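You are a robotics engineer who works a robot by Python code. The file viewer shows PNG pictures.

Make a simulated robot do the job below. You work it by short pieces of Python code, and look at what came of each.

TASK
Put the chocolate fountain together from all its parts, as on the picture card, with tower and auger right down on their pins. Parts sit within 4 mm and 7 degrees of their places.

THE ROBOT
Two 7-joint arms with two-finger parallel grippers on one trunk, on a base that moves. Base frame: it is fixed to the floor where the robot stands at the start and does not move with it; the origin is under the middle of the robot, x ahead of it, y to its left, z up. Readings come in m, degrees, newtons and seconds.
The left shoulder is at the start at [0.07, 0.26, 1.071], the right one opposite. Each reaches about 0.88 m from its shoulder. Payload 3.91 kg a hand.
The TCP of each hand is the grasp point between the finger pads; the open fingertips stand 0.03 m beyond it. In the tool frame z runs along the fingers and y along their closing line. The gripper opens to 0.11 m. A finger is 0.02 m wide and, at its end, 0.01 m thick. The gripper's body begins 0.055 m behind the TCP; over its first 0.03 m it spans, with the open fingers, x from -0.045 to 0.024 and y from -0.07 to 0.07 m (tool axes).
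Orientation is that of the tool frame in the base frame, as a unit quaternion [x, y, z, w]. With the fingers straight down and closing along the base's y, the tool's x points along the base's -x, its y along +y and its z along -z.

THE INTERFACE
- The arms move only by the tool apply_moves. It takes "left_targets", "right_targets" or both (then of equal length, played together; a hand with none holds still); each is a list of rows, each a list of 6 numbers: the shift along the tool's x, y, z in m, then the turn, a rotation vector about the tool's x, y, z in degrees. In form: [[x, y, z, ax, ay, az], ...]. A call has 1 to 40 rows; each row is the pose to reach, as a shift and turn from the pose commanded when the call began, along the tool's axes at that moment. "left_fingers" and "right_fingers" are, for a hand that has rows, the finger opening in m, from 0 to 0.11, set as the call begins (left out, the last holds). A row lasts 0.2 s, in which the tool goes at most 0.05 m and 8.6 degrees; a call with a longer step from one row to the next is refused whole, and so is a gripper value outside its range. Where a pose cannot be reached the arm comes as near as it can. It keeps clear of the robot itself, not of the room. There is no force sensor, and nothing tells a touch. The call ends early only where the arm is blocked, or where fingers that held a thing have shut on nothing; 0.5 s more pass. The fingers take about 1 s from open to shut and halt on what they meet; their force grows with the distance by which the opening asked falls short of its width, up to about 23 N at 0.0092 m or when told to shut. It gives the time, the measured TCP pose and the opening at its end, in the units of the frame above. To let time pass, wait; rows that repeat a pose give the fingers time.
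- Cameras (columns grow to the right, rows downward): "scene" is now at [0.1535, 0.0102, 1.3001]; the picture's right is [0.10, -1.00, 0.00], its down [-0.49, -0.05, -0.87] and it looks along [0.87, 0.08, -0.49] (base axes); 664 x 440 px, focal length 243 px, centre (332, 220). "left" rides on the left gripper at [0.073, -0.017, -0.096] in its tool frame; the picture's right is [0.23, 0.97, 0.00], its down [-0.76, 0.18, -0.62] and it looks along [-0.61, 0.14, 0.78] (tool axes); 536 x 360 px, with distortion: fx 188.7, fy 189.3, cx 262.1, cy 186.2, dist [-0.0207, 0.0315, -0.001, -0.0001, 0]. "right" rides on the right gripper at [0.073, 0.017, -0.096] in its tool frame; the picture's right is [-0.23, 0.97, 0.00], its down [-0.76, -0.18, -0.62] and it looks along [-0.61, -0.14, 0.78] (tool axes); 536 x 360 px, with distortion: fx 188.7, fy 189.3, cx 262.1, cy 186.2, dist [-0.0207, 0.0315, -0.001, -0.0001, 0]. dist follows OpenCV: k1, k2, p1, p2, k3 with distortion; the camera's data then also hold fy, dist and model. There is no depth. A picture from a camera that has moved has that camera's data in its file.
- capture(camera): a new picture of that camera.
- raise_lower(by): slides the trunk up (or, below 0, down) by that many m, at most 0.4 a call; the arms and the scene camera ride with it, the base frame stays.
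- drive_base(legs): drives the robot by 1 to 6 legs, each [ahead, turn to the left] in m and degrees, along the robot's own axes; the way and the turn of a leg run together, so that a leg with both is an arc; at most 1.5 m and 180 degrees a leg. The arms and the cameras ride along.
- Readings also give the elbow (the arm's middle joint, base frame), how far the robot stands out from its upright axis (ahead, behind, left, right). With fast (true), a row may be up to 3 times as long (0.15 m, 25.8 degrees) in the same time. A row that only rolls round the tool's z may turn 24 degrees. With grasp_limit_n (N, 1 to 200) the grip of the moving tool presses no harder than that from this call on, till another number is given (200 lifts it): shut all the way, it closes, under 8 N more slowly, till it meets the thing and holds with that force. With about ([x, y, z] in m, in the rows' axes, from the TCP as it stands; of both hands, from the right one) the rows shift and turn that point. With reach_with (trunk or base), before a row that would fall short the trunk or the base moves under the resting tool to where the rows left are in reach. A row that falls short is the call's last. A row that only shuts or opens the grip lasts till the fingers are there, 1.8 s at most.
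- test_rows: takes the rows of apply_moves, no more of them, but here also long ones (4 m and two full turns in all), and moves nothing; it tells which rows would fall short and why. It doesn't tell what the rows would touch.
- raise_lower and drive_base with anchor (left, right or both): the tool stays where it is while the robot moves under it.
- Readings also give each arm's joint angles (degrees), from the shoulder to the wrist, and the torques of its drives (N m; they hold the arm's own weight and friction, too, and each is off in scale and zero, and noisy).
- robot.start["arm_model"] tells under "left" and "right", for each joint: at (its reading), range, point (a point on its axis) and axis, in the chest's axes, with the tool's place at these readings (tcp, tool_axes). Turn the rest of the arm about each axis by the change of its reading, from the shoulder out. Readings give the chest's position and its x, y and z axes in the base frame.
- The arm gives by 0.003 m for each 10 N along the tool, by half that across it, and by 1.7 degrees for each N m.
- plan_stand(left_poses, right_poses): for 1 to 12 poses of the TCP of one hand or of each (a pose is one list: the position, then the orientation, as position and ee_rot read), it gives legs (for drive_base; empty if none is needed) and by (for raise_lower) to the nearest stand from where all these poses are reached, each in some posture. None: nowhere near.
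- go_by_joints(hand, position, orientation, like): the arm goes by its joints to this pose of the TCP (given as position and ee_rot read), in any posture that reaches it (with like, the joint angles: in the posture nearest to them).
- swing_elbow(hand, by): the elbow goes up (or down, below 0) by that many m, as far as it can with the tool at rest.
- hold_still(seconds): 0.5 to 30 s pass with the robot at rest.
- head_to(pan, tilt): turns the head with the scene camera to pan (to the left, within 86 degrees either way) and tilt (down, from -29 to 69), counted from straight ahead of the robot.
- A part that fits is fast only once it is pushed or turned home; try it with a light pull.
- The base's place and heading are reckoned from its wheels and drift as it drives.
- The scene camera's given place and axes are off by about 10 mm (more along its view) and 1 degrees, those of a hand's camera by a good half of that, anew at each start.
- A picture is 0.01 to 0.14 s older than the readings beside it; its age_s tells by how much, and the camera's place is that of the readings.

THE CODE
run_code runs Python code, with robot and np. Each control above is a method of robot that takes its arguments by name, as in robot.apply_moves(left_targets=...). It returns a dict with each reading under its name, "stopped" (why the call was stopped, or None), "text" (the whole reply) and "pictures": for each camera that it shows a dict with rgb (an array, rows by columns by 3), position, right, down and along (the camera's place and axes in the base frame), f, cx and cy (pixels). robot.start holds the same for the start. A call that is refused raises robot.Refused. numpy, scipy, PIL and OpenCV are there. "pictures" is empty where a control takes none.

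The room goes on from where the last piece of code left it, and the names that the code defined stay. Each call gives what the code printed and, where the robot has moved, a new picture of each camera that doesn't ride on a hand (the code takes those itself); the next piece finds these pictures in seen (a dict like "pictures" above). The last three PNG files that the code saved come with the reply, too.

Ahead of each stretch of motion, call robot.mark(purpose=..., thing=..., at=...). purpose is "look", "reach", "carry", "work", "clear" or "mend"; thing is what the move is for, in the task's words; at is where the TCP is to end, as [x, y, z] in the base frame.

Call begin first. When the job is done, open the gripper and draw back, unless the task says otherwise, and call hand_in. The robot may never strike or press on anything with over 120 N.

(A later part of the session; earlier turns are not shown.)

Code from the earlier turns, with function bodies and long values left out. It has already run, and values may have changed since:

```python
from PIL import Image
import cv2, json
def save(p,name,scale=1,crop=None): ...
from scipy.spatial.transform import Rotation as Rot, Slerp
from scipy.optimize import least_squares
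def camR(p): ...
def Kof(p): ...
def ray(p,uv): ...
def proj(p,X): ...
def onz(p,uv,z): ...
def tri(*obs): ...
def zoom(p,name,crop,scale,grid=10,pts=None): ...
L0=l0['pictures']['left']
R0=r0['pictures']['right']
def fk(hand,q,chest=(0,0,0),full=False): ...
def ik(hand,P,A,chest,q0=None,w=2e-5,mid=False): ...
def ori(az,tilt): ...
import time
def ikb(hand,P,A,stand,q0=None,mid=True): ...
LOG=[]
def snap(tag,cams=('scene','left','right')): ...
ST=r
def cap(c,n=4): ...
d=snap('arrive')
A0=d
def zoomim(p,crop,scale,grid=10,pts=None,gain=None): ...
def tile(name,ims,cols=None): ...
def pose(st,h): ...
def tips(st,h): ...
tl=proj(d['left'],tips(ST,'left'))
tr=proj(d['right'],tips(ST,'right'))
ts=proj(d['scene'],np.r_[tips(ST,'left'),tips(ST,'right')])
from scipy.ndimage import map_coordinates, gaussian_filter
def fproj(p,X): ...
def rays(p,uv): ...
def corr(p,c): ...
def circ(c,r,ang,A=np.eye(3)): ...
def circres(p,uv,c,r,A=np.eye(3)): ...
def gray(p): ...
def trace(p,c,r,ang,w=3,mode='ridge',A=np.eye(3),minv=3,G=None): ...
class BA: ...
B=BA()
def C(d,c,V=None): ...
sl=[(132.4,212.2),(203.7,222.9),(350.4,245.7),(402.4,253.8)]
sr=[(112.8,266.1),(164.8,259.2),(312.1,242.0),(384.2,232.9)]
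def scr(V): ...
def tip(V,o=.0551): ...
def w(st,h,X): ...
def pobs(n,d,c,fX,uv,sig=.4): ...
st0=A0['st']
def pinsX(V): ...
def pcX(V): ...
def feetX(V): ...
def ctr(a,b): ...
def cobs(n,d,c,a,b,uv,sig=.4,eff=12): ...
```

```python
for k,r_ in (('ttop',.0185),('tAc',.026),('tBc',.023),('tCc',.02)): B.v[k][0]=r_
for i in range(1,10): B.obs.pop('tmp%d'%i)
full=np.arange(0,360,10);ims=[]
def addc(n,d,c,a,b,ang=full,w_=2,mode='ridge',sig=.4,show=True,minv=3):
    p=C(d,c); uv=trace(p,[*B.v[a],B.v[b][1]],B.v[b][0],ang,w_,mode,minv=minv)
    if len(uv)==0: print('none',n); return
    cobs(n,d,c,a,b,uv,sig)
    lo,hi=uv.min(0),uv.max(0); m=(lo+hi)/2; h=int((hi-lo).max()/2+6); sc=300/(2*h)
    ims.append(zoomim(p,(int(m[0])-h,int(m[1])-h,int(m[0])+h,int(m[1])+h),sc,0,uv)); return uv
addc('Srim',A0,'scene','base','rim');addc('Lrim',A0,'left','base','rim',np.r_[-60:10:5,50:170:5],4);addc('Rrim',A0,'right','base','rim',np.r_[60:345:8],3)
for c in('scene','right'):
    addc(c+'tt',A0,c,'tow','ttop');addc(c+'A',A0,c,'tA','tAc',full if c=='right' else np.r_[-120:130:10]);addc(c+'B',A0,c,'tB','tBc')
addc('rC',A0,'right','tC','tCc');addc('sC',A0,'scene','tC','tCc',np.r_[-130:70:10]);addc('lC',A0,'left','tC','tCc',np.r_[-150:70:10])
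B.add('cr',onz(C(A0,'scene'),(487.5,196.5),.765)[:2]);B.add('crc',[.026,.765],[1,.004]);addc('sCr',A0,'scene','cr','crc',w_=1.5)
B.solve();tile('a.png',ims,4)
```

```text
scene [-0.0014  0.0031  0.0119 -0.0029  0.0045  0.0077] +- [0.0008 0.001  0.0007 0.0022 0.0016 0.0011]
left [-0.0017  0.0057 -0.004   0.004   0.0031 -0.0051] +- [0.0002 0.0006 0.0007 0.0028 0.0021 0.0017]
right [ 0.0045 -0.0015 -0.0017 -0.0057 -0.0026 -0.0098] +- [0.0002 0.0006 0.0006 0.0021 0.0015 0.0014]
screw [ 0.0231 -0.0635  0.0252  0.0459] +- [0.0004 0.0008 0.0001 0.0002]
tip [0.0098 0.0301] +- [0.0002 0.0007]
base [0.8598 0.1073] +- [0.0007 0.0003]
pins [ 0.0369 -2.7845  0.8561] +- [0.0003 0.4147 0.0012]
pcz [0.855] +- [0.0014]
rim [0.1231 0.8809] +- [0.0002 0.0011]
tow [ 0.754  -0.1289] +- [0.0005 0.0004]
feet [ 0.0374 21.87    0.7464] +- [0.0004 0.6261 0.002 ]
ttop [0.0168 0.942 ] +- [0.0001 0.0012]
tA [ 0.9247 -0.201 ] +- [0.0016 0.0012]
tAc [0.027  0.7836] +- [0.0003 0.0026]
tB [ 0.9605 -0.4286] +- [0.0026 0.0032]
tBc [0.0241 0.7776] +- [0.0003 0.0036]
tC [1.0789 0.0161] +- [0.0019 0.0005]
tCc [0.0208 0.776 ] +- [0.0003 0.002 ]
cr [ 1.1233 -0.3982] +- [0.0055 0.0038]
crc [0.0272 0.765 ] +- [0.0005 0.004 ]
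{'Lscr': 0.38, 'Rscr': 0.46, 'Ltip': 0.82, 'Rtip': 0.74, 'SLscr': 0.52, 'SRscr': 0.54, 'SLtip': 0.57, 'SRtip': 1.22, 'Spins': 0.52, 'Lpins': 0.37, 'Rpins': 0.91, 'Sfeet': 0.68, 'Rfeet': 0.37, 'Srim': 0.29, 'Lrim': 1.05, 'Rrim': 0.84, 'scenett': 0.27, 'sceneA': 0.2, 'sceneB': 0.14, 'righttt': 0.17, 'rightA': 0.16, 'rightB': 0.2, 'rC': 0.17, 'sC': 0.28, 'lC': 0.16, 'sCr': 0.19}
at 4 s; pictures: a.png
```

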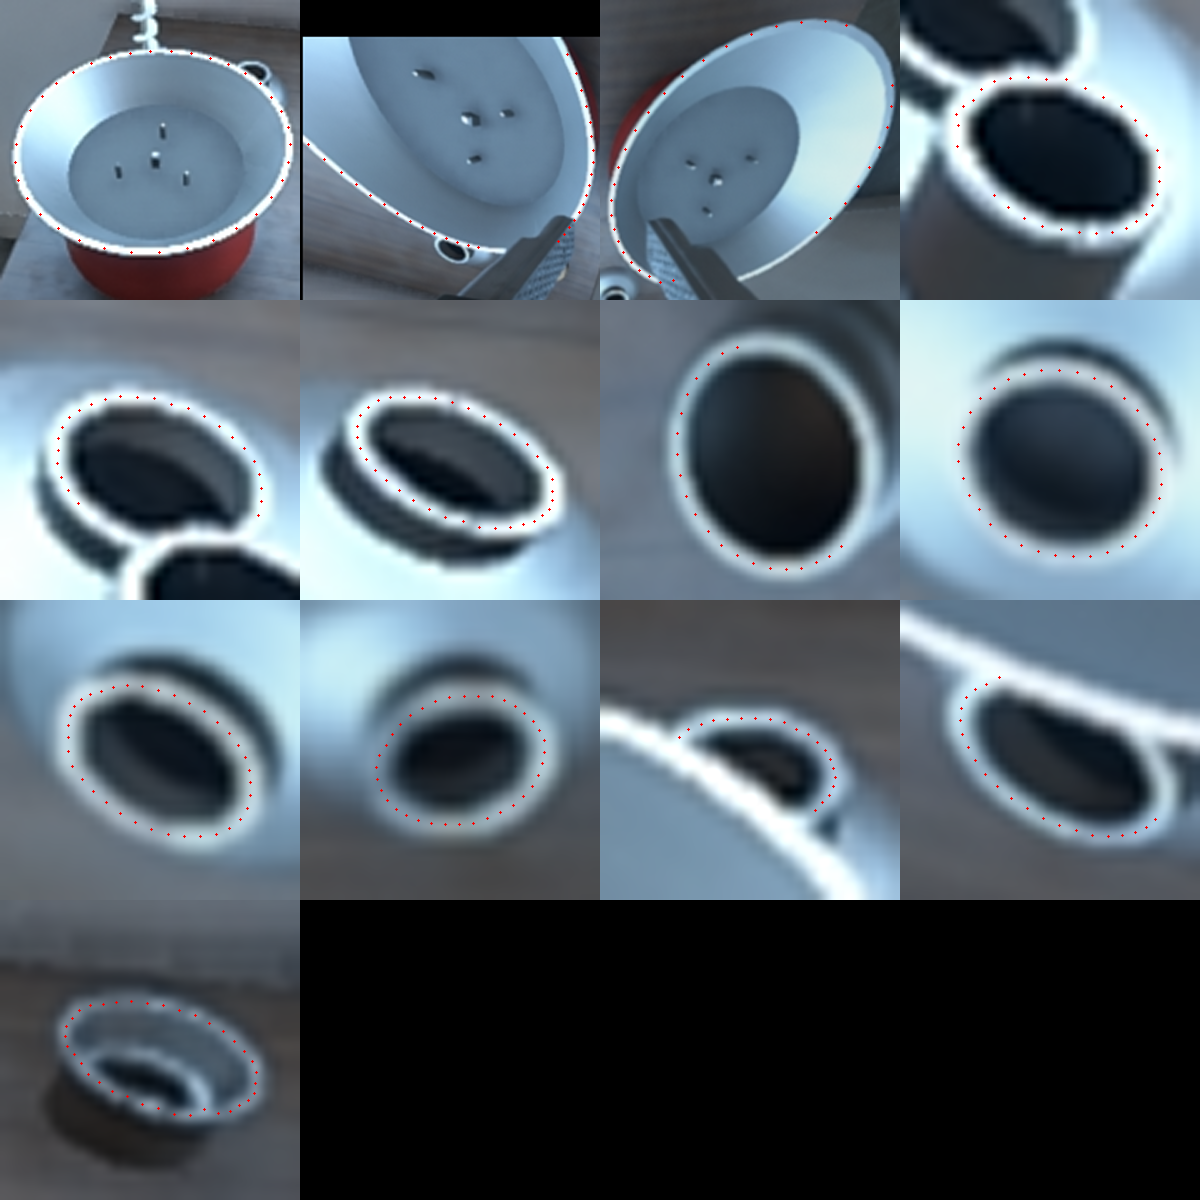

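```python
pS,pL,pR=C(A0,'scene'),C(A0,'left'),C(A0,'right')
print('pin bases',tri((pS,(326.6,241.7)),(pL,(90.5,27.2)),(pR,(355.5,100.3))),tri((pS,(317,222.3)),(pL,(123.7,85.5)),(pR,(365.5,128))),tri((pS,(298.6,238.8)),(pL,(146.7,53.5)),(pR,(391.5,97))))
print('card corner',tri((pS,(505.5,286.5)),(pR,(158.7,104.3))),tri((pS,(524.3,338.5)),(pR,(134,42))))
ims=[]
B.add('floor',[.085,.84])
for c,a in (('scene',np.r_[-100:110:10]),('left',np.r_[-60:130:10]),('right',np.r_[50:250:10])): addc(c+'fl',A0,c,'base','floor',a,4,'out_bright',minv=.7)
B.solve(['floor'],use=['scenefl','leftfl','rightfl'])
tile('a.png',ims,3)
pts=tuple(fproj(pS,circ([*B.v['tow'],z],r_,np.r_[60:250:10])) for r_,z in ((.0215,.902),(.0245,.862),(.0275,.822),(.0275,.74)))
tile('b.png',[zoomim(pS,(395,235,465,330),10,pts=pts)])
# rectify card
src=np.float32([(585,227),(524.5,338),(626.5,354.5),(555,303)])
Pc=[onz(pS,u,.74) for u in ((524.5,338.3),(626.5,354.7))];print(Pc)
o,v=ray(pS,(585,227)); e=Pc[1]-Pc[0]; e/=np.linalg.norm(e); T=o+v*((Pc[0]-o)@e)/(v@e); print('card top',T)
up=(T-Pc[0]); H=np.linalg.norm(up); up/=H
gx,gy=np.meshgrid(np.arange(0,.185,.00025),np.arange(H,0,-.00025))
uv=fproj(pS,Pc[0]+gx.reshape(-1,1)*e+gy.reshape(-1,1)*up).astype(np.float32).reshape(*gx.shape,2)
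Image.fromarray(cv2.remap(pS['rgb'],uv[...,0],uv[...,1],cv2.INTER_CUBIC)).save('c.png')
```

```text
pin bases (array([0.8403, 0.0767, 0.8386]), [array([ 0.1, -0. ]), array([ 0.2, -0.1]), array([0.1, 0.1])]) (array([0.8968, 0.1057, 0.8394]), [array([ 0. , -0.1]), array([ 0.1, -0.2]), array([-0.,  0.])]) (array([0.8431, 0.1401, 0.839 ]), [array([ 0.2, -0.1]), array([ 0.2, -0.1]), array([ 0.1, -0.1])])
card corner (array([ 0.82  , -0.3451,  0.742 ]), [array([-0.1, -0. ]), array([-0.1, -0. ])]) (array([ 0.7056, -0.3395,  0.7371]), [array([-0.2, -0. ]), array([-0.2, -0.1])])
floor [0.0841 0.84  ] +- [0.0001 0.0003]
{'scenefl': 2.45, 'leftfl': 4.41, 'rightfl': 1.15}
[array([ 0.7048, -0.3384,  0.74  ]), array([ 0.6908, -0.5214,  0.74  ])]
card top [ 0.7993 -0.3457  0.9725]
at 4 s; pictures: a.png, b.png, c.png
```

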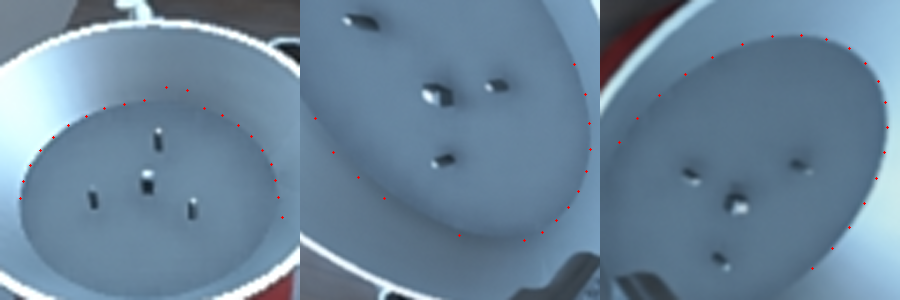

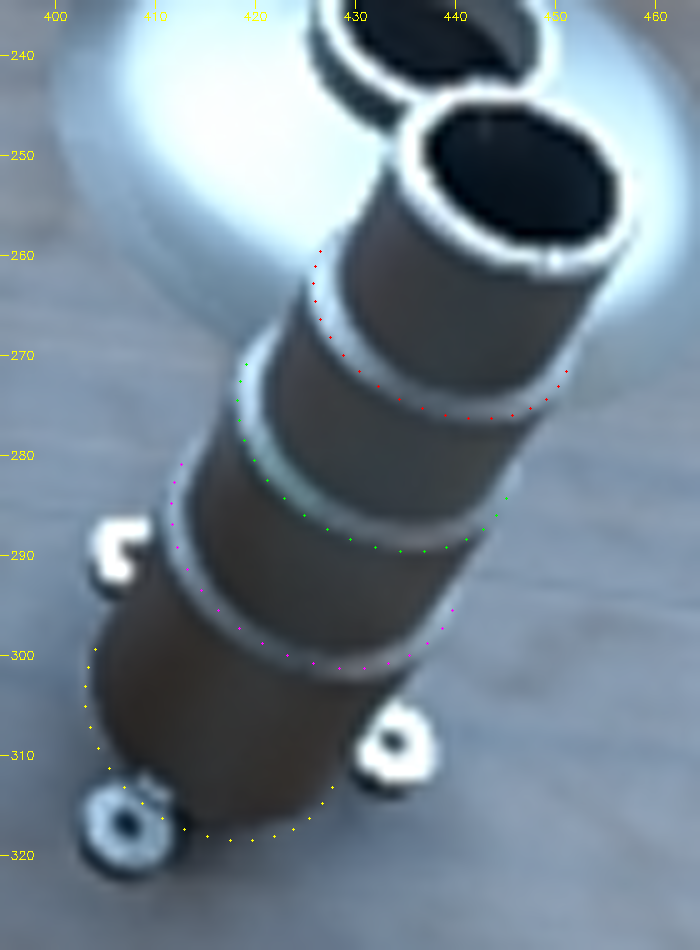

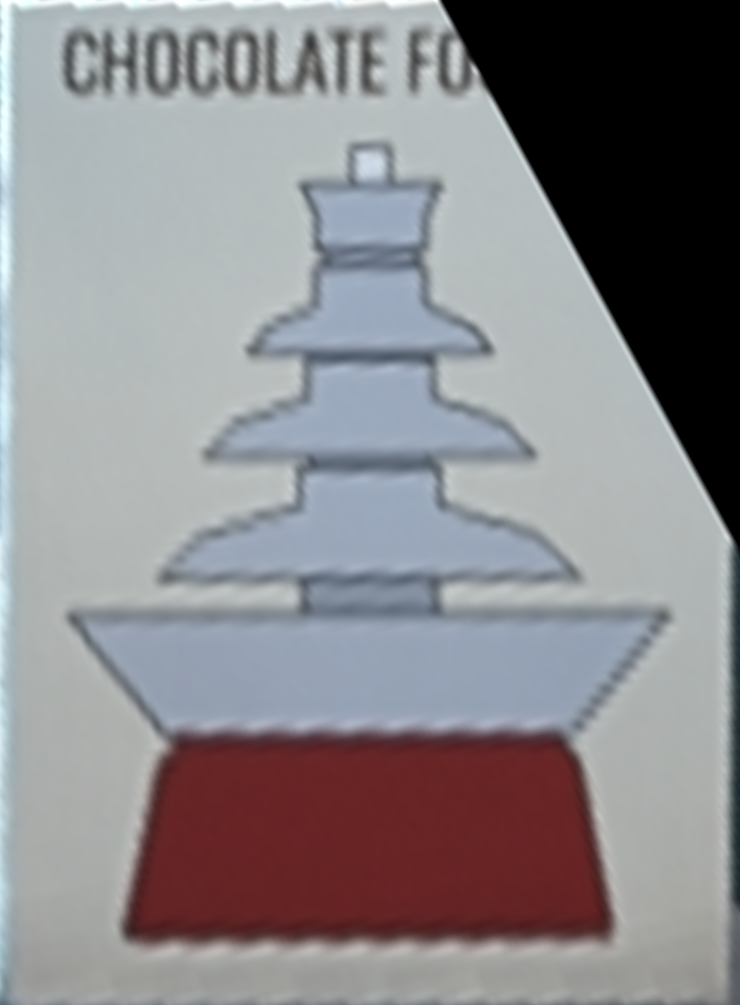

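```python
for c in('scene','left','right'): B.obs.pop(c+'fl')
B.v.pop('floor')
def path(P0,A0_,wps,v=.04,wmax=7.8,blend=.04,ease=2):
    """waypoints [(P,A or None)] -> smooth list of poses"""
    Ps=[np.array(P0,float)]+[np.array(p,float) for p,_ in wps]; As=[A0_]+[a for _,a in wps]
    L=np.r_[0,np.cumsum([np.linalg.norm(b-a) for a,b in zip(Ps,Ps[1:])])]+np.arange(len(Ps))*1e-7
    kn=[i for i,a in enumerate(As) if a is not None]; sl_=Slerp(L[kn],Rot.from_matrix([As[i] for i in kn])); Rs=sl_(L)
    cost=[max(np.linalg.norm(Ps[i+1]-Ps[i])/v,np.degrees((Rs[i].inv()*Rs[i+1]).magnitude())/wmax,1e-4) for i in range(len(Ps)-1)]
    T=np.r_[0,np.cumsum(cost)]; N=2000; t=np.linspace(0,T[-1],N)
    X=np.array([np.interp(t,T,[p[k] for p in Ps]) for k in range(3)]).T
    for i in range(1,len(Ps)-1):
        la,lb=L[i]-L[i-1],L[i+1]-L[i]; bl=blend[i-1] if np.ndim(blend) else blend
        fa=min(bl/la,.5);fb=min(bl/lb,.5); ta=T[i]-fa*cost[i-1]; tb=T[i]+fb*cost[i]
        a=Ps[i]+(Ps[i-1]-Ps[i])*fa; b=Ps[i]+(Ps[i+1]-Ps[i])*fb; m=(t>ta)&(t<tb)
        s=np.interp(t[m],[ta,T[i],tb],[0,.5,1])[:,None]; X[m]=(1-s)**2*a+2*s*(1-s)*Ps[i]+s*s*b
    RR=Slerp(T,Rs)
    n=max(1,int(np.ceil(T[-1])))
    while True:
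        k=np.arange(n); sp=np.minimum(1,np.minimum(k+1,n-k)/(ease+.5))
        if sp.sum()>=T[-1]: break
        n+=1
    tt=np.minimum(np.cumsum(sp)/sp.sum()*T[-1],T[-1])
    return [(np.array([np.interp(x,t,X[:,k]) for k in range(3)]),RR(x).as_matrix()) for x in tt]
CMD={h:pose(ST,h) for h in('left','right')}
def torows(h,ps):
    P,A=CMD[h]; return [list(map(float,np.r_[A.T@(p-P),np.degrees(Rot.from_matrix(A.T@a).as_rotvec())])) for p,a in ps]
def azt(A):
    z=A[:,2]; y=A[:,1]; return round(np.degrees(np.arctan2(y[1],y[0]))+90,2),round(np.degrees(np.arccos(np.clip(-z[2],-1,1))),2)
def report(hs):
    for h in hs:
        P,A=pose(ST,h); print(h,'pos',P,'err mm',((P-CMD[h][0])*1e3).round(1),'rot err',np.degrees(Rot.from_matrix(A@CMD[h][1].T).as_rotvec()).round(2),'az,tilt',*azt(A),'open',ST[h+'_opening'],'\n  q',ST[h+'_joint angles'],'tq',ST[h+'_joint torques'],'elbow',ST[h+'_elbow'])
    print('t',ST['t'],'stopped',ST['stopped'],'chest',ST['chest position'])
def go(left=None,right=None,lf=None,rf=None,test=False,extra={},**kw):
    global ST
    ps={h:path(*CMD[h],w_,**kw) for h,w_ in(('left',left),('right',right)) if w_ is not None}
    n=max(len(p) for p in ps.values()); a=dict(extra)
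    for h,p in ps.items(): a[h+'_targets']=torows(h,p+[p[-1]]*(n-len(p)))
    if test: print(n,'rows:',robot.test_rows(**a)['text']); return ps
    if lf is not None: a['left_fingers']=lf
    if rf is not None: a['right_fingers']=rf
    ST=robot.apply_moves(**a)
    for h,p in ps.items(): CMD[h]=p[-1]
    print(n,'rows'); report(ps)
    if ST['stopped']:
        print(ST['text'])
        for h in ps: CMD[h]=pose(ST,h)
def grip(h,o,**kw):
    global ST
    ST=robot.apply_moves(**{h+'_targets':[[0]*6],h+'_fingers':o},**kw); report([h])
T0=B.v['tow'];B0=B.v['base']
go(right=[([*T0,1.03],None),([*T0,.985],ori(100,0)),([*T0,.942],ori(100,0))],test=True)
_=go(right=[([*T0,.942],ori(100,0)),([*T0,1.11],None),([*B0,1.11],ori(75,0)),([*B0,1.04],ori(75,0))],test=True)
```

```text
14 rows: every row is in reach
25 rows: every row is in reach
at 4 s; pictures: scene
```

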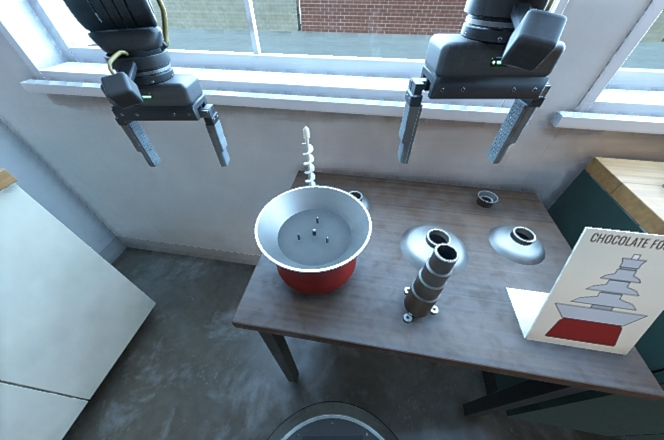

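```python
robot.mark(purpose='reach',thing='tower',at=[float(T0[0]),float(T0[1]),0.942])
go(right=[([*T0,1.03],None),([*T0,.985],ori(100,0))],rf=.07)
A1=d=snap('above tower')
pR=C(d,'right');pS=C(d,'scene')
pts=lambda p:(fproj(p,circ([*B.v['tow'],B.v['ttop'][1]],B.v['ttop'][0],full)),fproj(p,np.r_[feetX(B.v),pinsX(B.v),w(ST,'right',tip(B.v,ST['right_opening']/2)),w(ST,'right',scr(B.v))]),fproj(p,np.r_[circ([*B.v['tA'],B.v['tAc'][1]],B.v['tAc'][0],full),circ([*B.v['tB'],B.v['tBc'][1]],B.v['tBc'][0],full),circ([*B.v['cr'],B.v['crc'][1]],B.v['crc'][0],full),circ([*B.v['tC'],B.v['tCc'][1]],B.v['tCc'][0],full)]))
tile('a.png',[zoomim(pR,(150,0,536,260),4,20,pts(pR))])
```

```text
13 rows
right pos [ 0.7527 -0.1293  0.9867] err mm [-1.3 -0.4  1.7] rot err [-0.16 -0.01 -0.18] az,tilt 99.82 0.16 open 0.0698 
  q [142.6, 26.2, -119.9, 133.4, -55.4, 31.3, -79.9] tq [14.26, -2.45, 4.62, -3.77, -0.04, -0.01, -0.06] elbow [0.6894, -0.3532, 1.3393]
t 6.9 stopped None chest [0.3564, 0.0181, 1.0705]
at 7 s; pictures: scene, a.png
```

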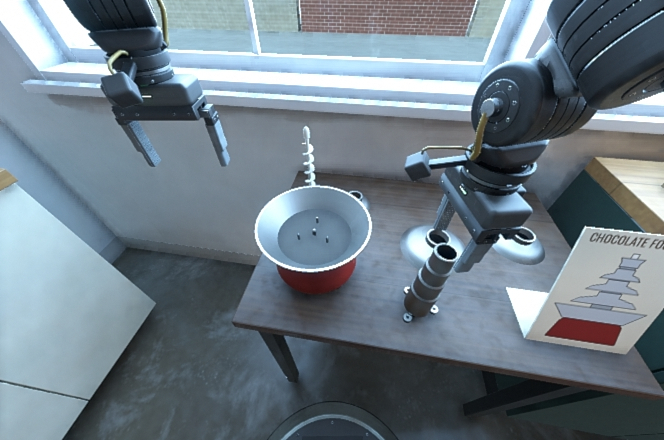

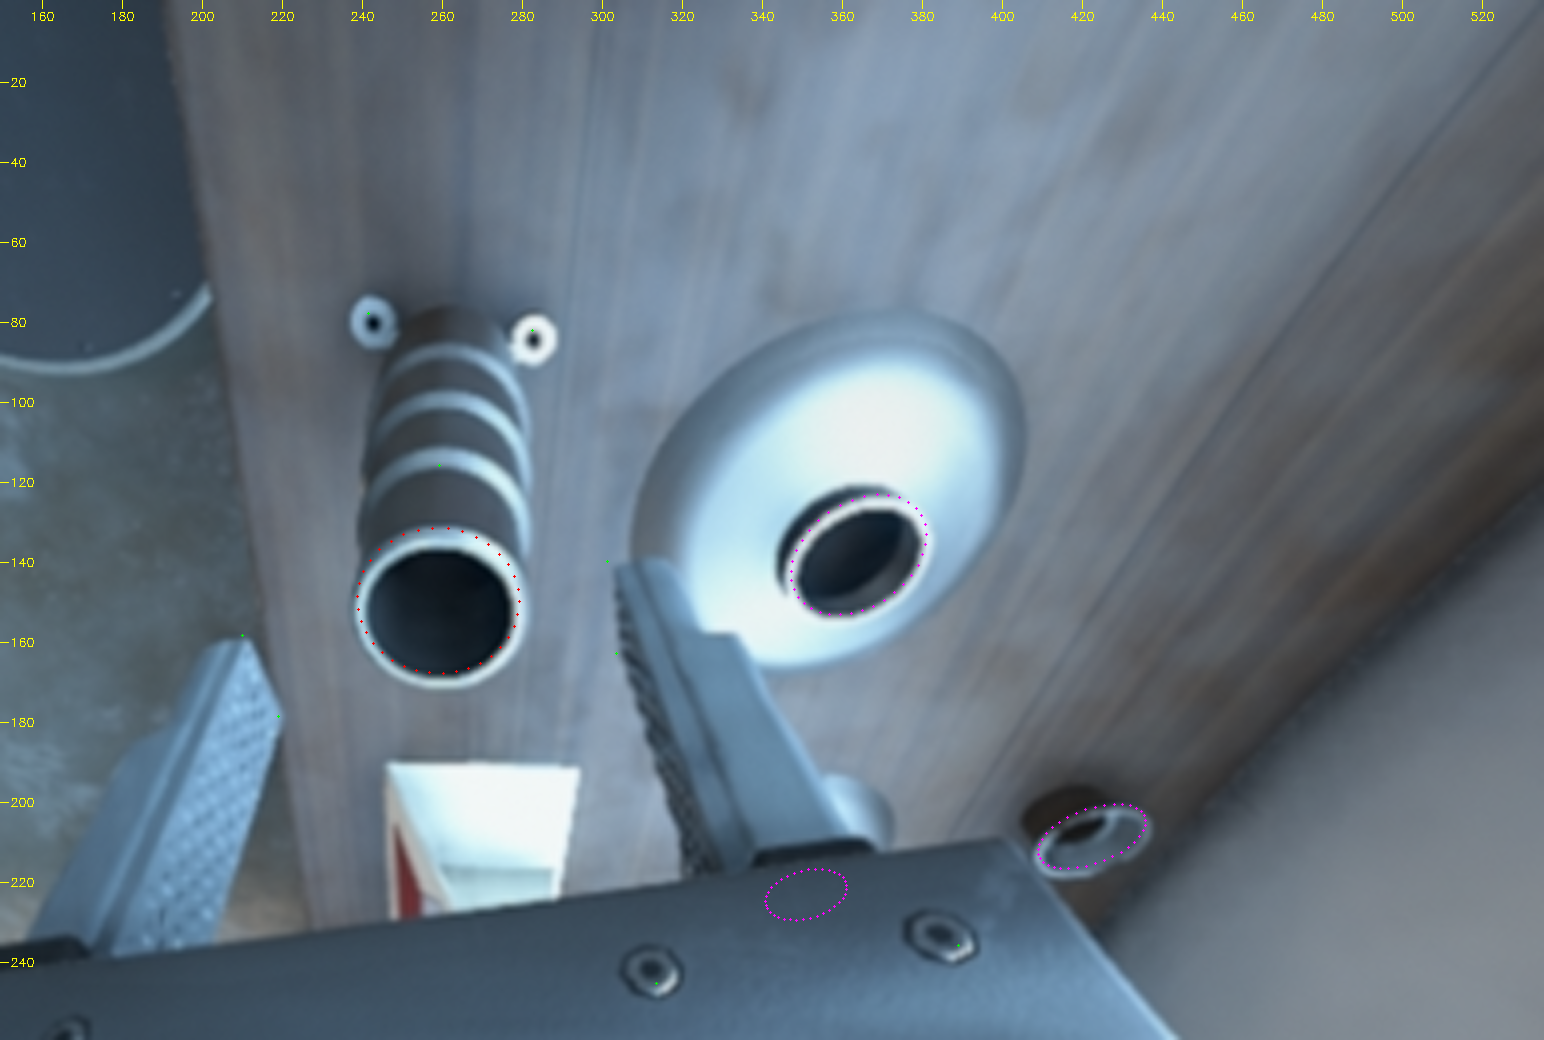

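```python
c_=robot.capture(camera='right');print(c_.keys()); print({k:v for k,v in c_.items() if k!='pictures'})
def mount(d,h):
    P,A=pose(d['st'],h); return A.T@(d[h]['position']-P),A.T@camR(d[h])
for d_ in ({'st':robot.start,'left':L0,'right':R0},A0,A1):
    for h in('left','right'): m=mount(d_,h); print(h,m[0],m[1].ravel(),d_[h]['position'])
print(A0['scene']['position'],A1['scene']['position'],A0['scene']['along'],A1['scene']['along'])
for c in('scene','left'):
    x0,y0,x1,y1=(250,180,380,300) if c=='scene' else (20,5,200,120)
    print(c,cv2.phaseCorrelate(gray(A0[c])[y0:y1,x0:x1],gray(A1[c])[y0:y1,x0:x1],cv2.createHanningWindow((x1-x0,y1-y0),cv2.CV_64F)), fproj(C(A1,c),pcX(B.v))-fproj(C(A0,c),pcX(B.v)))
```

```text
dict_keys(['stopped', 'text', 'taken', 'pictures'])
{'stopped': None, 'text': 'taken', 'taken': ''}
left [ 0.073  -0.0165 -0.0961] [ 0.2271 -0.7624 -0.606   0.9739  0.1782  0.1408  0.0005 -0.6221  0.783 ] [0.4373 0.2265 1.1549]
right [ 0.0727  0.0164 -0.0965] [-0.231  -0.762  -0.6052  0.973  -0.1815 -0.1428 -0.001  -0.6218  0.7833] [ 0.3558 -0.1391  1.2109]
left [ 0.0736 -0.017  -0.0956] [ 0.2286 -0.7617 -0.6061  0.9735  0.1784  0.1429 -0.0008 -0.6228  0.7824] [0.7701 0.2861 1.1537]
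right [ 0.0736  0.0165 -0.0978] [-0.2262 -0.7631 -0.6055  0.9741 -0.1764 -0.1416  0.0012 -0.6217  0.7832] [ 0.7247 -0.0851  1.2114]
left [ 0.0716 -0.016  -0.0953] [ 0.2282 -0.763  -0.6047  0.9737  0.179   0.1416  0.0004 -0.6212  0.7837] [0.7692 0.2858 1.1535]
right [ 0.0723  0.0165 -0.0954] [-0.2274 -0.7609 -0.6078  0.9738 -0.1793 -0.1399 -0.0025 -0.6236  0.7817] [ 0.7566 -0.055   1.0819]
[0.4978 0.0323 1.2719] [0.4965 0.0319 1.2719] [ 0.6915  0.067  -0.7193] [ 0.6922  0.0672 -0.7186]
scene ((0.42677564796233014, -0.40919251963766357), 1.0231784563623905) [[-0.0589 -0.1838]]
left ((0.3142243087916654, 0.40464731699054113), 0.957552499101213) [[0.8902 1.0527]]
at 7 s; pictures: none, as the robot has not moved
```

```python
Mi=np.diag([1,-1,1.]);Mc=np.diag([-1,1,1.])
ms=[mount(d_,'left')[1] for d_ in ({'st':robot.start,'left':L0},A0,A1)]+[Mi@mount(d_,'right')[1]@Mc for d_ in ({'st':robot.start,'right':R0},A0,A1)]
RM=Rot.from_matrix(ms).mean().as_matrix()
MT={'left':(np.array([.0728,-.0165,-.096]),RM),'right':(np.array([.0728,.0165,-.096]),Mi@RM@Mc)}
def prep(d):
    d['id']=[i for i,x in enumerate(LOG) if x is d][0]; d['tp']={}
    for h in('left','right'):
        P,A=pose(d['st'],h)
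        if h in d:
            A2=camR(d[h])@MT[h][1].T; Am=Rot.from_matrix([A,A2]).mean().as_matrix(); P=(P+d[h]['position']-Am@MT[h][0])/2; A=Am
        d['tp'][h]=(P,A)
    return d
def nk(d,c): return '_%s%d'%(c[0],d['id'])
def nuis(d,c):
    if nk(d,c) not in B.v: B.add(nk(d,c),np.zeros(6),[.0004]*3+[.0012]*3)
def TP(d,h,V=None):
    V=V or B.v; P,A=d['tp'][h]; n=V.get(nk(d,h))
    return (P,A) if n is None else (P+n[:3],cv2.Rodrigues(n[3:].copy())[0]@A)
def Ctool(h,V=None):
    V=V or B.v; t,R=MT[h]; c=V[h]; q={k:A0[h][k] for k in('f','fy','cx','cy','dist')}; q['position']=t+R@c[:3]; q['right'],q['down'],q['along']=(R@cv2.Rodrigues(c[3:].copy())[0]).T; return q
def C(d,c,V=None):
    V=V or B.v
    if c=='scene': return corr(d[c],V[c]+V.get(nk(d,c),0))
    P,A=TP(d,c,V); t=Ctool(c,V); q=dict(d[c]); q['position']=P+A@t['position']; q['right'],q['down'],q['along']=(A@camR(t)).T; return q
def W(d,h,X,V=None): P,A=TP(d,h,V); return P+np.atleast_2d(X)@A.T
_snap=snap
def snap(tag,cams=('scene','left','right')): return prep(_snap(tag,cams))
prep(A0);prep(A1)
def tobs(n,h,fX,uv,sig=.4): B.obs[n]=lambda V,uv=np.array(uv,float):(fproj(Ctool(h,V),fX(V))-uv)/sig
tobs('Lscr','left',scr,sl,.4);tobs('Rscr','right',scr,sr,.4)
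tobs('Ltip','left',tip,[(191.5,128.5),(191.5,152),(333,159),(322.5,179)],.6);tobs('Rtip','right',tip,[(188,164),(198.7,182.7),(330.3,134.5),(330.3,158)],.6)
pobs('SLscr',A0,'scene',lambda V:W(A0,'left',scr(V),V),[(188.5,113.8),(173.7,113.8),(136.5,113.8),(121.7,113.8)])
pobs('SRscr',A0,'scene',lambda V:W(A0,'right',scr(V),V),[(534.5,89),(513.7,89),(462.5,89),(441.8,89)])
pobs('SLtip',A0,'scene',lambda V:W(A0,'left',tip(V)[[0,2,3]],V),[(221,166.2),(155.5,166.3),(160.8,160.3)],.5)
pobs('SRtip',A0,'scene',lambda V:W(A0,'right',tip(V)[[0,1,2]],V),[(492,163.3),(486,155.5),(407,163.3)],.5)
nuis(A0,'left');nuis(A0,'right');nuis(A1,'right')
def blob(p,uv,sign=-1,s=1.2,r=2.5):
    G=gray(p); x0,y0=int(uv[0])-10,int(uv[1])-10; g=cv2.resize(G[y0:y0+21,x0:x0+21],None,fx=10,fy=10,interpolation=cv2.INTER_CUBIC)
    f=sign*(gaussian_filter(g,s*10)-gaussian_filter(g,s*16)); X,Y=np.meshgrid(x0+(np.arange(210)+.5)/10-.5,y0+(np.arange(210)+.5)/10-.5)
    f[np.hypot(X-uv[0],Y-uv[1])>r]=-1e9; k=f.argmax(); return np.array([X.ravel()[k],Y.ravel()[k]])
fb=[blob(A1['right'],u) for u in((242.7,80.3),(282.8,84.5))];print(fb)
pobs('R1feet',A1,'right',lambda V:feetX(V)[:2],fb,.3)
ims=[]
addc('R1tt',A1,'right','tow','ttop',np.r_[150:410:10],4);addc('R1A',A1,'right','tA','tAc',full,3);addc('R1cr',A1,'right','cr','crc',np.r_[-140:70:10],3)
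B.pri.pop('crc')
def show(ks=None):
    for k in ks or [k for k in B.sd if k[0]!='_']: print(k,B.v[k].round(4),'+-',B.sd[k].round(4))
    print({k:round(float(np.sqrt(np.mean(np.ravel(o(B.v))**2))),2) for k,o in B.obs.items()})
t0=time.time();B.solve(show=False);show();print(time.time()-t0);tile('a.png',ims)
print(TP(A1,'right'))
```

```text
[array([242.85,  80.35]), array([282.95,  84.55])]
scene [-0.0009  0.0024  0.0113 -0.0043  0.0055  0.0052] +- [0.0008 0.0009 0.0008 0.0018 0.0016 0.0012]
left [-0.0018  0.0047 -0.0043  0.0037  0.0021 -0.0049] +- [0.0002 0.0006 0.0007 0.0026 0.0022 0.0015]
right [ 0.0044 -0.0011 -0.0036 -0.0052 -0.0045 -0.0127] +- [0.0002 0.0005 0.0006 0.0018 0.0016 0.0014]
screw [ 0.0232 -0.0636  0.0252  0.0459] +- [0.0004 0.0008 0.0001 0.0002]
tip [0.0098 0.0301] +- [0.0002 0.0007]
base [0.8593 0.1064] +- [0.0006 0.0004]
pins [ 0.0369 -2.7723  0.8565] +- [0.0003 0.4146 0.0012]
pcz [0.8554] +- [0.0014]
rim [0.123  0.8813] +- [0.0003 0.0011]
tow [ 0.7534 -0.1298] +- [0.0003 0.0005]
feet [ 0.0371 21.9149  0.7485] +- [0.0003 0.4078 0.0018]
ttop [0.0167 0.9436] +- [0.0001 0.001 ]
tA [ 0.924  -0.2019] +- [0.0012 0.0012]
tAc [0.027  0.7851] +- [0.0002 0.0023]
tB [ 0.9595 -0.429 ] +- [0.0022 0.0029]
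tBc [0.0241 0.7802] +- [0.0003 0.0031]
tC [1.0781 0.015 ] +- [0.0018 0.0007]
tCc [0.0208 0.7767] +- [0.0003 0.002 ]
cr [ 1.1233 -0.3993] +- [0.0053 0.0045]
crc [0.0273 0.7663] +- [0.0004 0.0047]
{'Lscr': 0.32, 'Rscr': 0.39, 'Ltip': 0.88, 'Rtip': 0.74, 'SLscr': 0.4, 'SRscr': 0.41, 'SLtip': 0.56, 'SRtip': 1.05, 'Spins': 0.57, 'Lpins': 0.33, 'Rpins': 0.84, 'Sfeet': 0.65, 'Rfeet': 0.07, 'Srim': 0.27, 'Lrim': 1.04, 'Rrim': 0.85, 'scenett': 0.28, 'sceneA': 0.21, 'sceneB': 0.12, 'righttt': 0.16, 'rightA': 0.17, 'rightB': 0.18, 'rC': 0.18, 'sC': 0.29, 'lC': 0.16, 'sCr': 0.19, 'R1feet': 0.33, 'R1tt': 0.16, 'R1A': 0.24, 'R1cr': 0.68}
4.0684778690338135
(array([ 0.7527, -0.129 ,  0.9863]), array([[-0.1708,  0.9853,  0.0013],
       [ 0.9853,  0.1708, -0.0034],
       [-0.0036,  0.0007, -1.    ]]))
at 7 s; pictures: a.png
```

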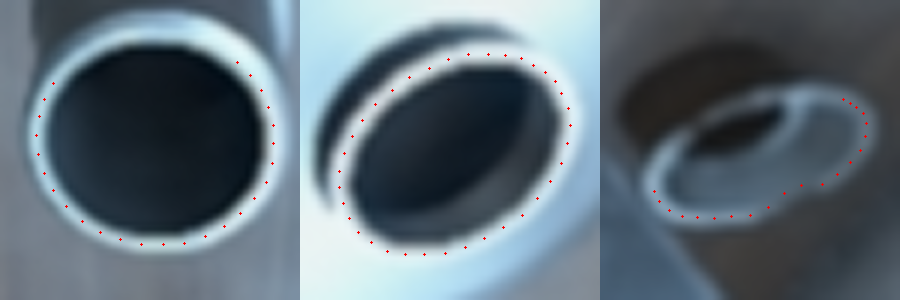

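```python
go(right=[([.7546,-.1296,.941],ori(100,0))],v=.03)
grip('right',0.0)
A2=d=snap('tower gripped')
pR=C(d,'right');print(TP(d,'right'))
tile('a.png',[zoomim(pR,(190,50,340,240),5,20,(fproj(pR,circ([*B.v['tow'],B.v['ttop'][1]],B.v['ttop'][0],full)),fproj(pR,feetX(B.v))))])
```

```text
3 rows
right pos [ 0.7523 -0.131   0.9432] err mm [-2.3 -1.4  2.2] rot err [-0.16 -0.01 -0.18] az,tilt 99.82 0.16 open 0.0698 
  q [136.3, 25.3, -121.1, 135.8, -54.8, 23.0, -78.3] tq [16.25, -1.87, 5.16, -2.72, 0.11, 0.16, 0.03] elbow [0.716, -0.3488, 1.3152]
t 8.0 stopped None chest [0.3564, 0.018, 1.0705]
right pos [ 0.7527 -0.1309  0.9433] err mm [-1.9 -1.3  2.3] rot err [-0.16 -0.01 -0.18] az,tilt 99.82 0.16 open 0.0368 
  q [136.3, 25.3, -121.1, 135.7, -54.9, 23.0, -78.4] tq [16.05, -0.93, 5.14, -2.63, 0.08, -0.08, 0.01] elbow [0.716, -0.3488, 1.3152]
t 9.2 stopped None chest [0.3564, 0.0181, 1.0705]
(array([ 0.7527, -0.1305,  0.9421]), array([[-0.1723,  0.985 ,  0.0009],
       [ 0.985 ,  0.1723, -0.004 ],
       [-0.0041,  0.0002, -1.    ]]))
at 9 s; pictures: scene, a.png
```

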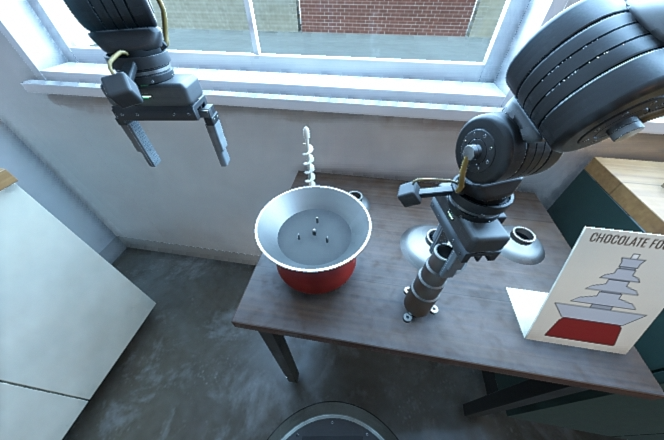

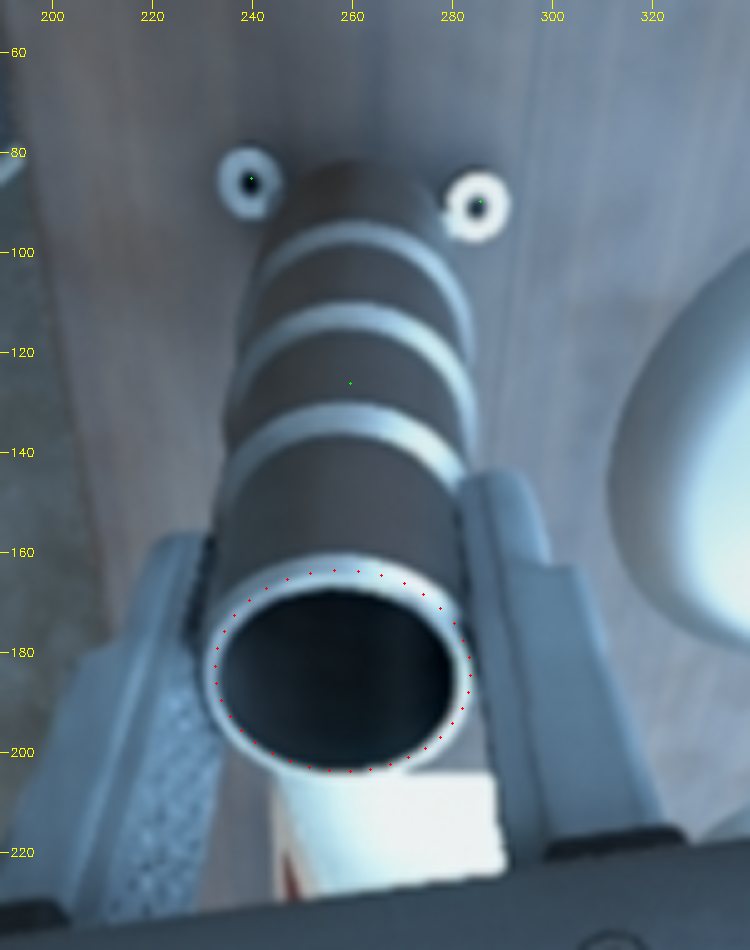

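```python
B0=B.v['base'].copy()
robot.mark(purpose='carry',thing='tower',at=[float(B0[0]),float(B0[1]),1.042])
go(right=[([.7546,-.1296,.97],ori(100,0)),([.7546,-.1296,1.115],None),([*B0,1.115],ori(75.3,0)),([*B0,1.068],ori(75.3,0))],v=.035,blend=[.01,.06,.04])
A3=d=snap('tower above pins')
pR=C(d,'right');pL=C(d,'left');pS=C(d,'scene');print(TP(d,'right'))
P2,R2=TP(A2,'right'); ft=(feetX(B.v)-P2)@R2
def view(d,ft):
    o=[]
    for c,h,s in(('right',45,7),('left',70,4.5),('scene',35,9)):
        p=C(d,c); m=fproj(p,pcX(B.v))[0].astype(int)
        o.append(zoomim(p,(m[0]-h,m[1]-h,m[0]+h,m[1]+h),s,10,(fproj(p,pinsX(B.v)),fproj(p,W(d,'right',ft)))))
    tile('a.png',o,2)
view(d,ft)
```

```text
16 rows
right pos [0.8585 0.1056 1.0717] err mm [-0.8 -0.8  3.7] rot err [-0.18 -0.14  0.16] az,tilt 75.46 0.23 open 0.0368 
  q [138.1, -12.1, -120.0, 72.4, -65.9, 56.4, -76.0] tq [19.81, 9.57, 3.46, -5.53, 0.06, 0.01, -0.03] elbow [0.6909, -0.1044, 1.3322]
t 13.5 stopped None chest [0.3566, 0.0184, 1.0705]
(array([0.8585, 0.1051, 1.0712]), array([[ 0.2513,  0.9679,  0.0023],
       [ 0.9679, -0.2513, -0.0049],
       [-0.0042,  0.0035, -1.    ]]))
at 14 s; pictures: scene, a.png
```

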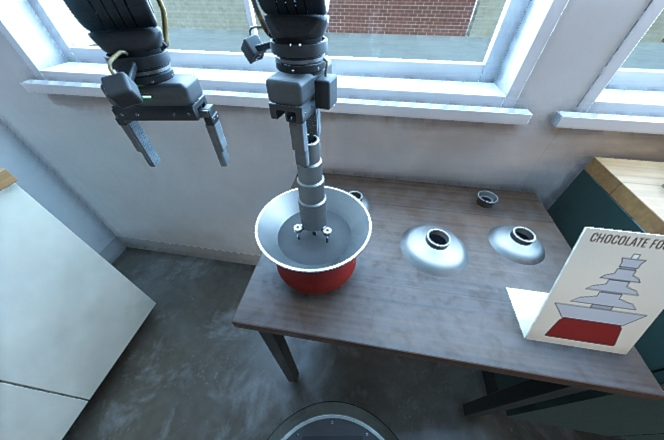

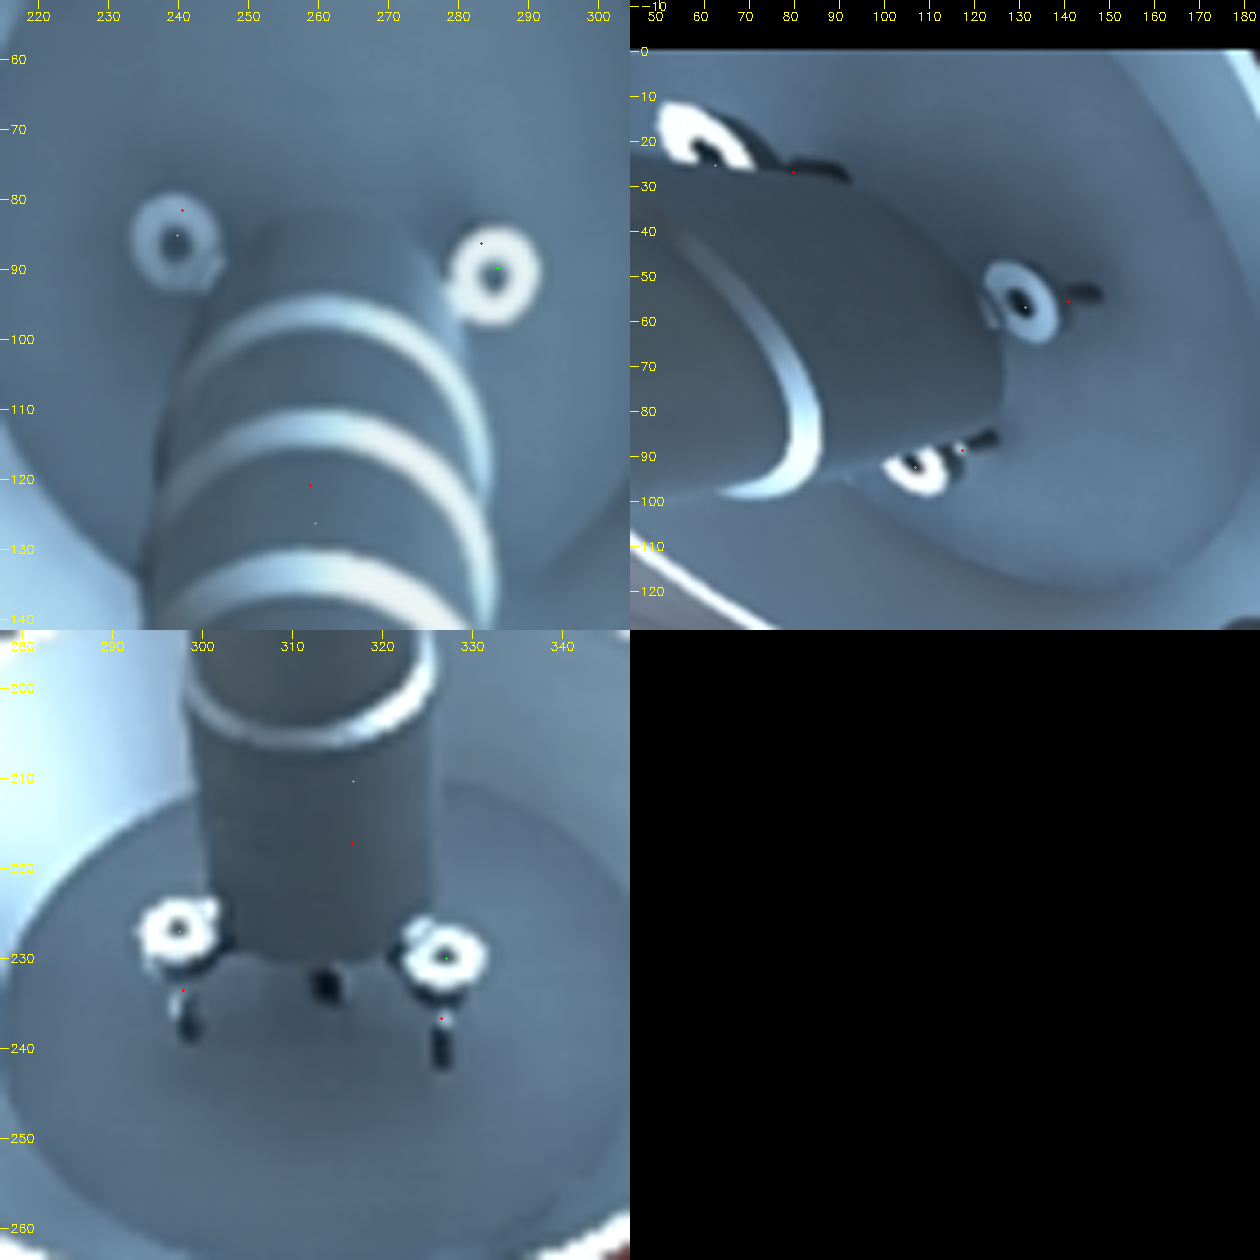

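```python
for c in('scene','left','right'): nuis(A3,c)
ims=[]
addc('S3rim',A3,'scene','base','rim',np.r_[30:340:10]);addc('L3rim',A3,'left','base','rim',np.r_[-50:10:5,50:170:5],4);addc('R3rim',A3,'right','base','rim',np.r_[-40:30:5,130:200:5],4)
B.add('f3',[.859,.106,-2.8,.877]);B.add('fr',[.0095])
def f3X(V,k='f3'): x,y,a,z=V[k]; return circ([x,y,z],V['feet'][0],a+np.array([240,120,0]))
def footobs(d,c,i,ang,k='f3',w_=2.5):
    p=C(d,c); uv=trace(p,f3X(B.v,k)[i],B.v['fr'][0],ang,w_,'out_dark')
    B.obs['%s%s%d'%(k,c[0],i)]=lambda V:circres(C(d,c,V),uv,f3X(V,k)[i],V['fr'][0])/.6
    m=uv.mean(0).astype(int); ims.append(zoomim(p,(m[0]-15,m[1]-15,m[0]+15,m[1]+15),10,0,uv))
a=np.r_[-130:131:20]
footobs(A3,'scene',0,237+a);footobs(A3,'scene',1,117+a);footobs(A3,'right',1,117+a);footobs(A3,'right',2,a);footobs(A3,'left',1,117+a);footobs(A3,'left',2,np.r_[-40:120:20])
B.solve(show=False);show(['base','pins','f3','fr','feet','right','left','scene','_s3','_l3','_r3']);tile('a.png',ims,3)
print((f3X(B.v)-pinsX(B.v))*1e3)
```

```text
base [0.8585 0.1062] +- [0.0004 0.0003]
pins [ 0.0368 -2.7785  0.8564] +- [0.0003 0.4194 0.0011]
f3 [ 0.8589  0.1044 -2.8541  0.8779] +- [0.0004 0.0004 0.2504 0.0011]
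fr [0.0088] +- [0.0001]
feet [ 0.0371 22.0354  0.7479] +- [0.0002 0.4014 0.0017]
right [ 0.0044 -0.0009 -0.0037 -0.0039 -0.005  -0.0132] +- [0.0002 0.0005 0.0006 0.0015 0.0013 0.0013]
left [-0.0018  0.0049 -0.0044  0.0052  0.0021 -0.0044] +- [0.0002 0.0005 0.0006 0.0022 0.0019 0.0014]
scene [-0.0009  0.002   0.0116 -0.0061  0.0056  0.005 ] +- [0.0007 0.0009 0.0008 0.0017 0.0014 0.0012]
_s3 [ 0.      0.0001 -0.     -0.0004  0.0001 -0.    ] +- [0.0004 0.0004 0.0004 0.0008 0.0008 0.0012]
_l3 [ 0.      0.      0.     -0.0002 -0.0002  0.    ] +- [0.0003 0.0003 0.0004 0.0011 0.0011 0.0011]
_r3 [ 0.0003  0.0002  0.0022  0.0002 -0.0002 -0.    ] +- [0.0004 0.0003 0.0007 0.0011 0.0012 0.0012]
{'Lscr': 0.31, 'Rscr': 0.35, 'Ltip': 0.89, 'Rtip': 0.82, 'SLscr': 0.34, 'SRscr': 0.36, 'SLtip': 0.53, 'SRtip': 1.01, 'Spins': 0.57, 'Lpins': 0.32, 'Rpins': 1.0, 'Sfeet': 0.6, 'Rfeet': 0.26, 'Srim': 0.27, 'Lrim': 1.1, 'Rrim': 0.84, 'scenett': 0.3, 'sceneA': 0.2, 'sceneB': 0.11, 'righttt': 0.15, 'rightA': 0.18, 'rightB': 0.18, 'rC': 0.22, 'sC': 0.3, 'lC': 0.2, 'sCr': 0.19, 'R1feet': 0.27, 'R1tt': 0.17, 'R1A': 0.24, 'R1cr': 0.68, 'S3rim': 0.49, 'L3rim': 1.13, 'R3rim': 2.27, 'f3s0': 0.45, 'f3s1': 0.56, 'f3r1': 0.27, 'f3r2': 0.31, 'f3l1': 0.38, 'f3l2': 0.27}
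[[ 0.1758 -2.0594 21.4388]
 [ 0.289  -1.4756 21.4388]
 [ 0.738  -1.8656 21.4388]]
at 14 s; pictures: a.png
```

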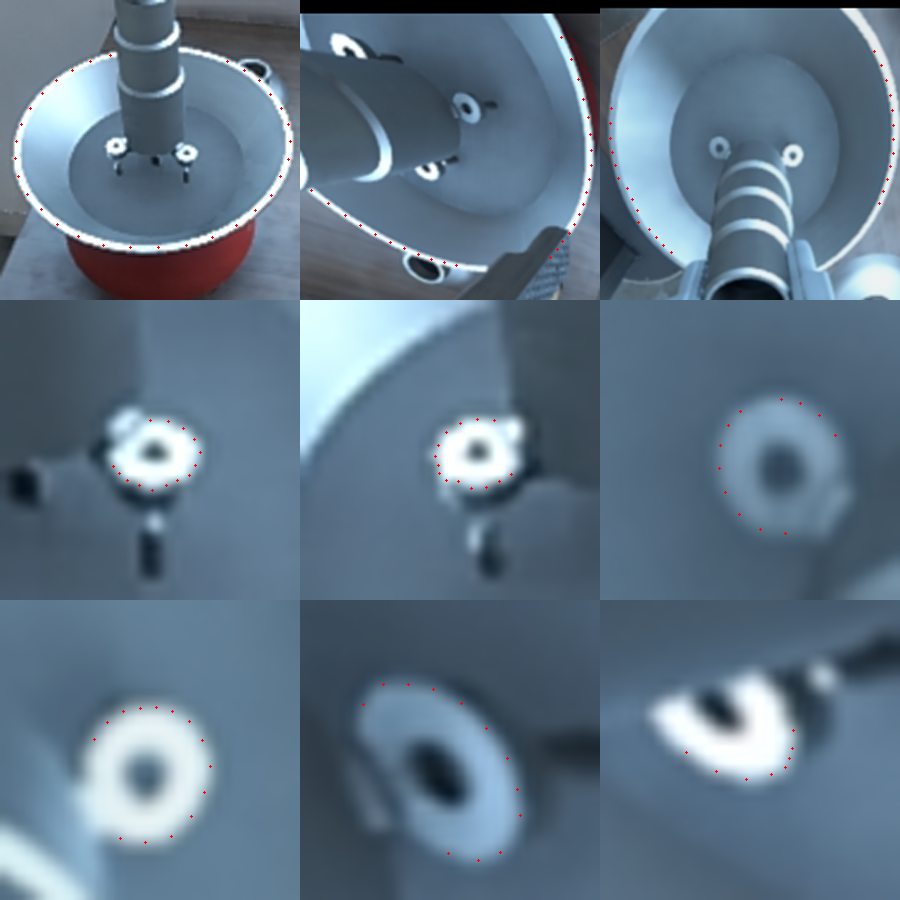

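```python
ims=[]
B.add('rimo',[.125,.8813])
addc('L3rim',A3,'left','base','rimo',np.r_[-55:-20:5,50:170:5],4,'out_dark');addc('R3rim',A3,'right','base','rimo',np.r_[-40:45:5,120:200:5],4,'out_dark')
addc('Lrim',A0,'left','base','rimo',np.r_[-60:-20:5,50:170:5],4,'out_dark');addc('Rrim',A0,'right','base','rimo',np.r_[60:335:8],3,'out_dark')
# pin feet on the bowl floor, seen in the same pictures as the tower feet
B.add('flz',[.84])
def pinB(V): X=pinsX(V); X[:,2]=V['flz'][0]; return X
def shift(a,b,uv,h=5):
    x,y=int(uv[0]),int(uv[1]); f=lambda p,k:cv2.resize(gray(p)[y-k:y+k+1,x-k:x+k+1].astype(np.float32),None,fx=10,fy=10,interpolation=cv2.INTER_CUBIC)
    m=cv2.matchTemplate(f(b,h+2),f(a,h),cv2.TM_CCOEFF_NORMED); _,v,_,l=cv2.minMaxLoc(m); return (np.array(l)-20)/10
for c,uvs in(('scene',[(326.6,241.7),(298.6,238.8)]),('left',[(90.5,27.2),(146.7,53.5),(123.7,85.5)])):
    sh=np.array([shift(A0[c],A3[c],np.array(u)+((0,1.5) if c=='scene' else (2,0)),3 if c=='scene' else 4) for u in uvs]);print(c,sh)
    n=len(uvs)
    pobs(c+'pb0',A0,c,lambda V,n=n:pinB(V)[:n],uvs,.3);pobs(c+'pb3',A3,c,lambda V,n=n:pinB(V)[:n],uvs+sh,.3)
B.solve(show=False);show(['base','pins','flz','rimo','f3','fr','feet','ttop','right','left','scene','_s3','_l3','_r3']);tile('a.png',ims,4)
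print((f3X(B.v)-pinsX(B.v))*1e3)
```

```text
scene [[-0.1 -0.3]
 [ 0.2  0.2]]
left [[-0.1  0.6]
 [-0.3 -0.1]
 [ 0.3  0.4]]
base [0.8591 0.1057] +- [0.0004 0.0003]
pins [ 0.0367 -2.5219  0.8568] +- [0.0001 0.228  0.001 ]
flz [0.8392] +- [0.001]
rimo [0.1248 0.882 ] +- [0.0002 0.0009]
f3 [ 0.8592  0.1048 -2.6717  0.8783] +- [0.0004 0.0004 0.2459 0.001 ]
fr [0.0088] +- [0.0001]
feet [ 0.037  22.0339  0.7493] +- [0.0002 0.4013 0.0016]
ttop [0.0166 0.9442] +- [0.0001 0.001 ]
right [ 0.0044 -0.0009 -0.0036 -0.004  -0.0044 -0.0135] +- [0.0002 0.0005 0.0006 0.0015 0.0013 0.0013]
left [-0.0018  0.0049 -0.0043  0.005   0.0019 -0.0048] +- [0.0002 0.0005 0.0006 0.0021 0.0017 0.0014]
scene [-0.0004  0.0019  0.0117 -0.0054  0.005   0.0044] +- [0.0007 0.0009 0.0008 0.0016 0.0014 0.0012]
_s3 [ 0.      0.0001 -0.     -0.0002  0.0002  0.    ] +- [0.0003 0.0003 0.0004 0.0008 0.0007 0.0012]
_l3 [ 0.0002  0.     -0.0001  0.0002 -0.0005  0.0002] +- [0.0003 0.0003 0.0004 0.0011 0.0011 0.0011]
_r3 [ 0.      0.0003  0.0001  0.0006  0.     -0.0001] +- [0.0004 0.0004 0.0003 0.0012 0.0011 0.0012]
{'Lscr': 0.31, 'Rscr': 0.36, 'Ltip': 0.89, 'Rtip': 0.78, 'SLscr': 0.5, 'SRscr': 0.34, 'SLtip': 0.59, 'SRtip': 0.9, 'Spins': 0.54, 'Lpins': 0.39, 'Rpins': 0.43, 'Sfeet': 0.64, 'Rfeet': 0.19, 'Srim': 0.29, 'Lrim': 0.49, 'Rrim': 0.31, 'scenett': 0.28, 'sceneA': 0.2, 'sceneB': 0.12, 'righttt': 0.17, 'rightA': 0.17, 'rightB': 0.18, 'rC': 0.18, 'sC': 0.25, 'lC': 0.17, 'sCr': 0.2, 'R1feet': 0.29, 'R1tt': 0.16, 'R1A': 0.24, 'R1cr': 0.69, 'S3rim': 0.44, 'L3rim': 1.98, 'R3rim': 0.24, 'f3s0': 0.43, 'f3s1': 0.53, 'f3r1': 0.23, 'f3r2': 0.18, 'f3l1': 0.33, 'f3l2': 0.21, 'scenepb0': 0.54, 'scenepb3': 0.87, 'leftpb0': 0.71, 'leftpb3': 0.88}
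[[-0.163  -1.1276 21.4887]
 [ 0.0308 -0.5335 21.4887]
 [ 0.4484 -0.9984 21.4887]]
at 14 s; pictures: a.png
```

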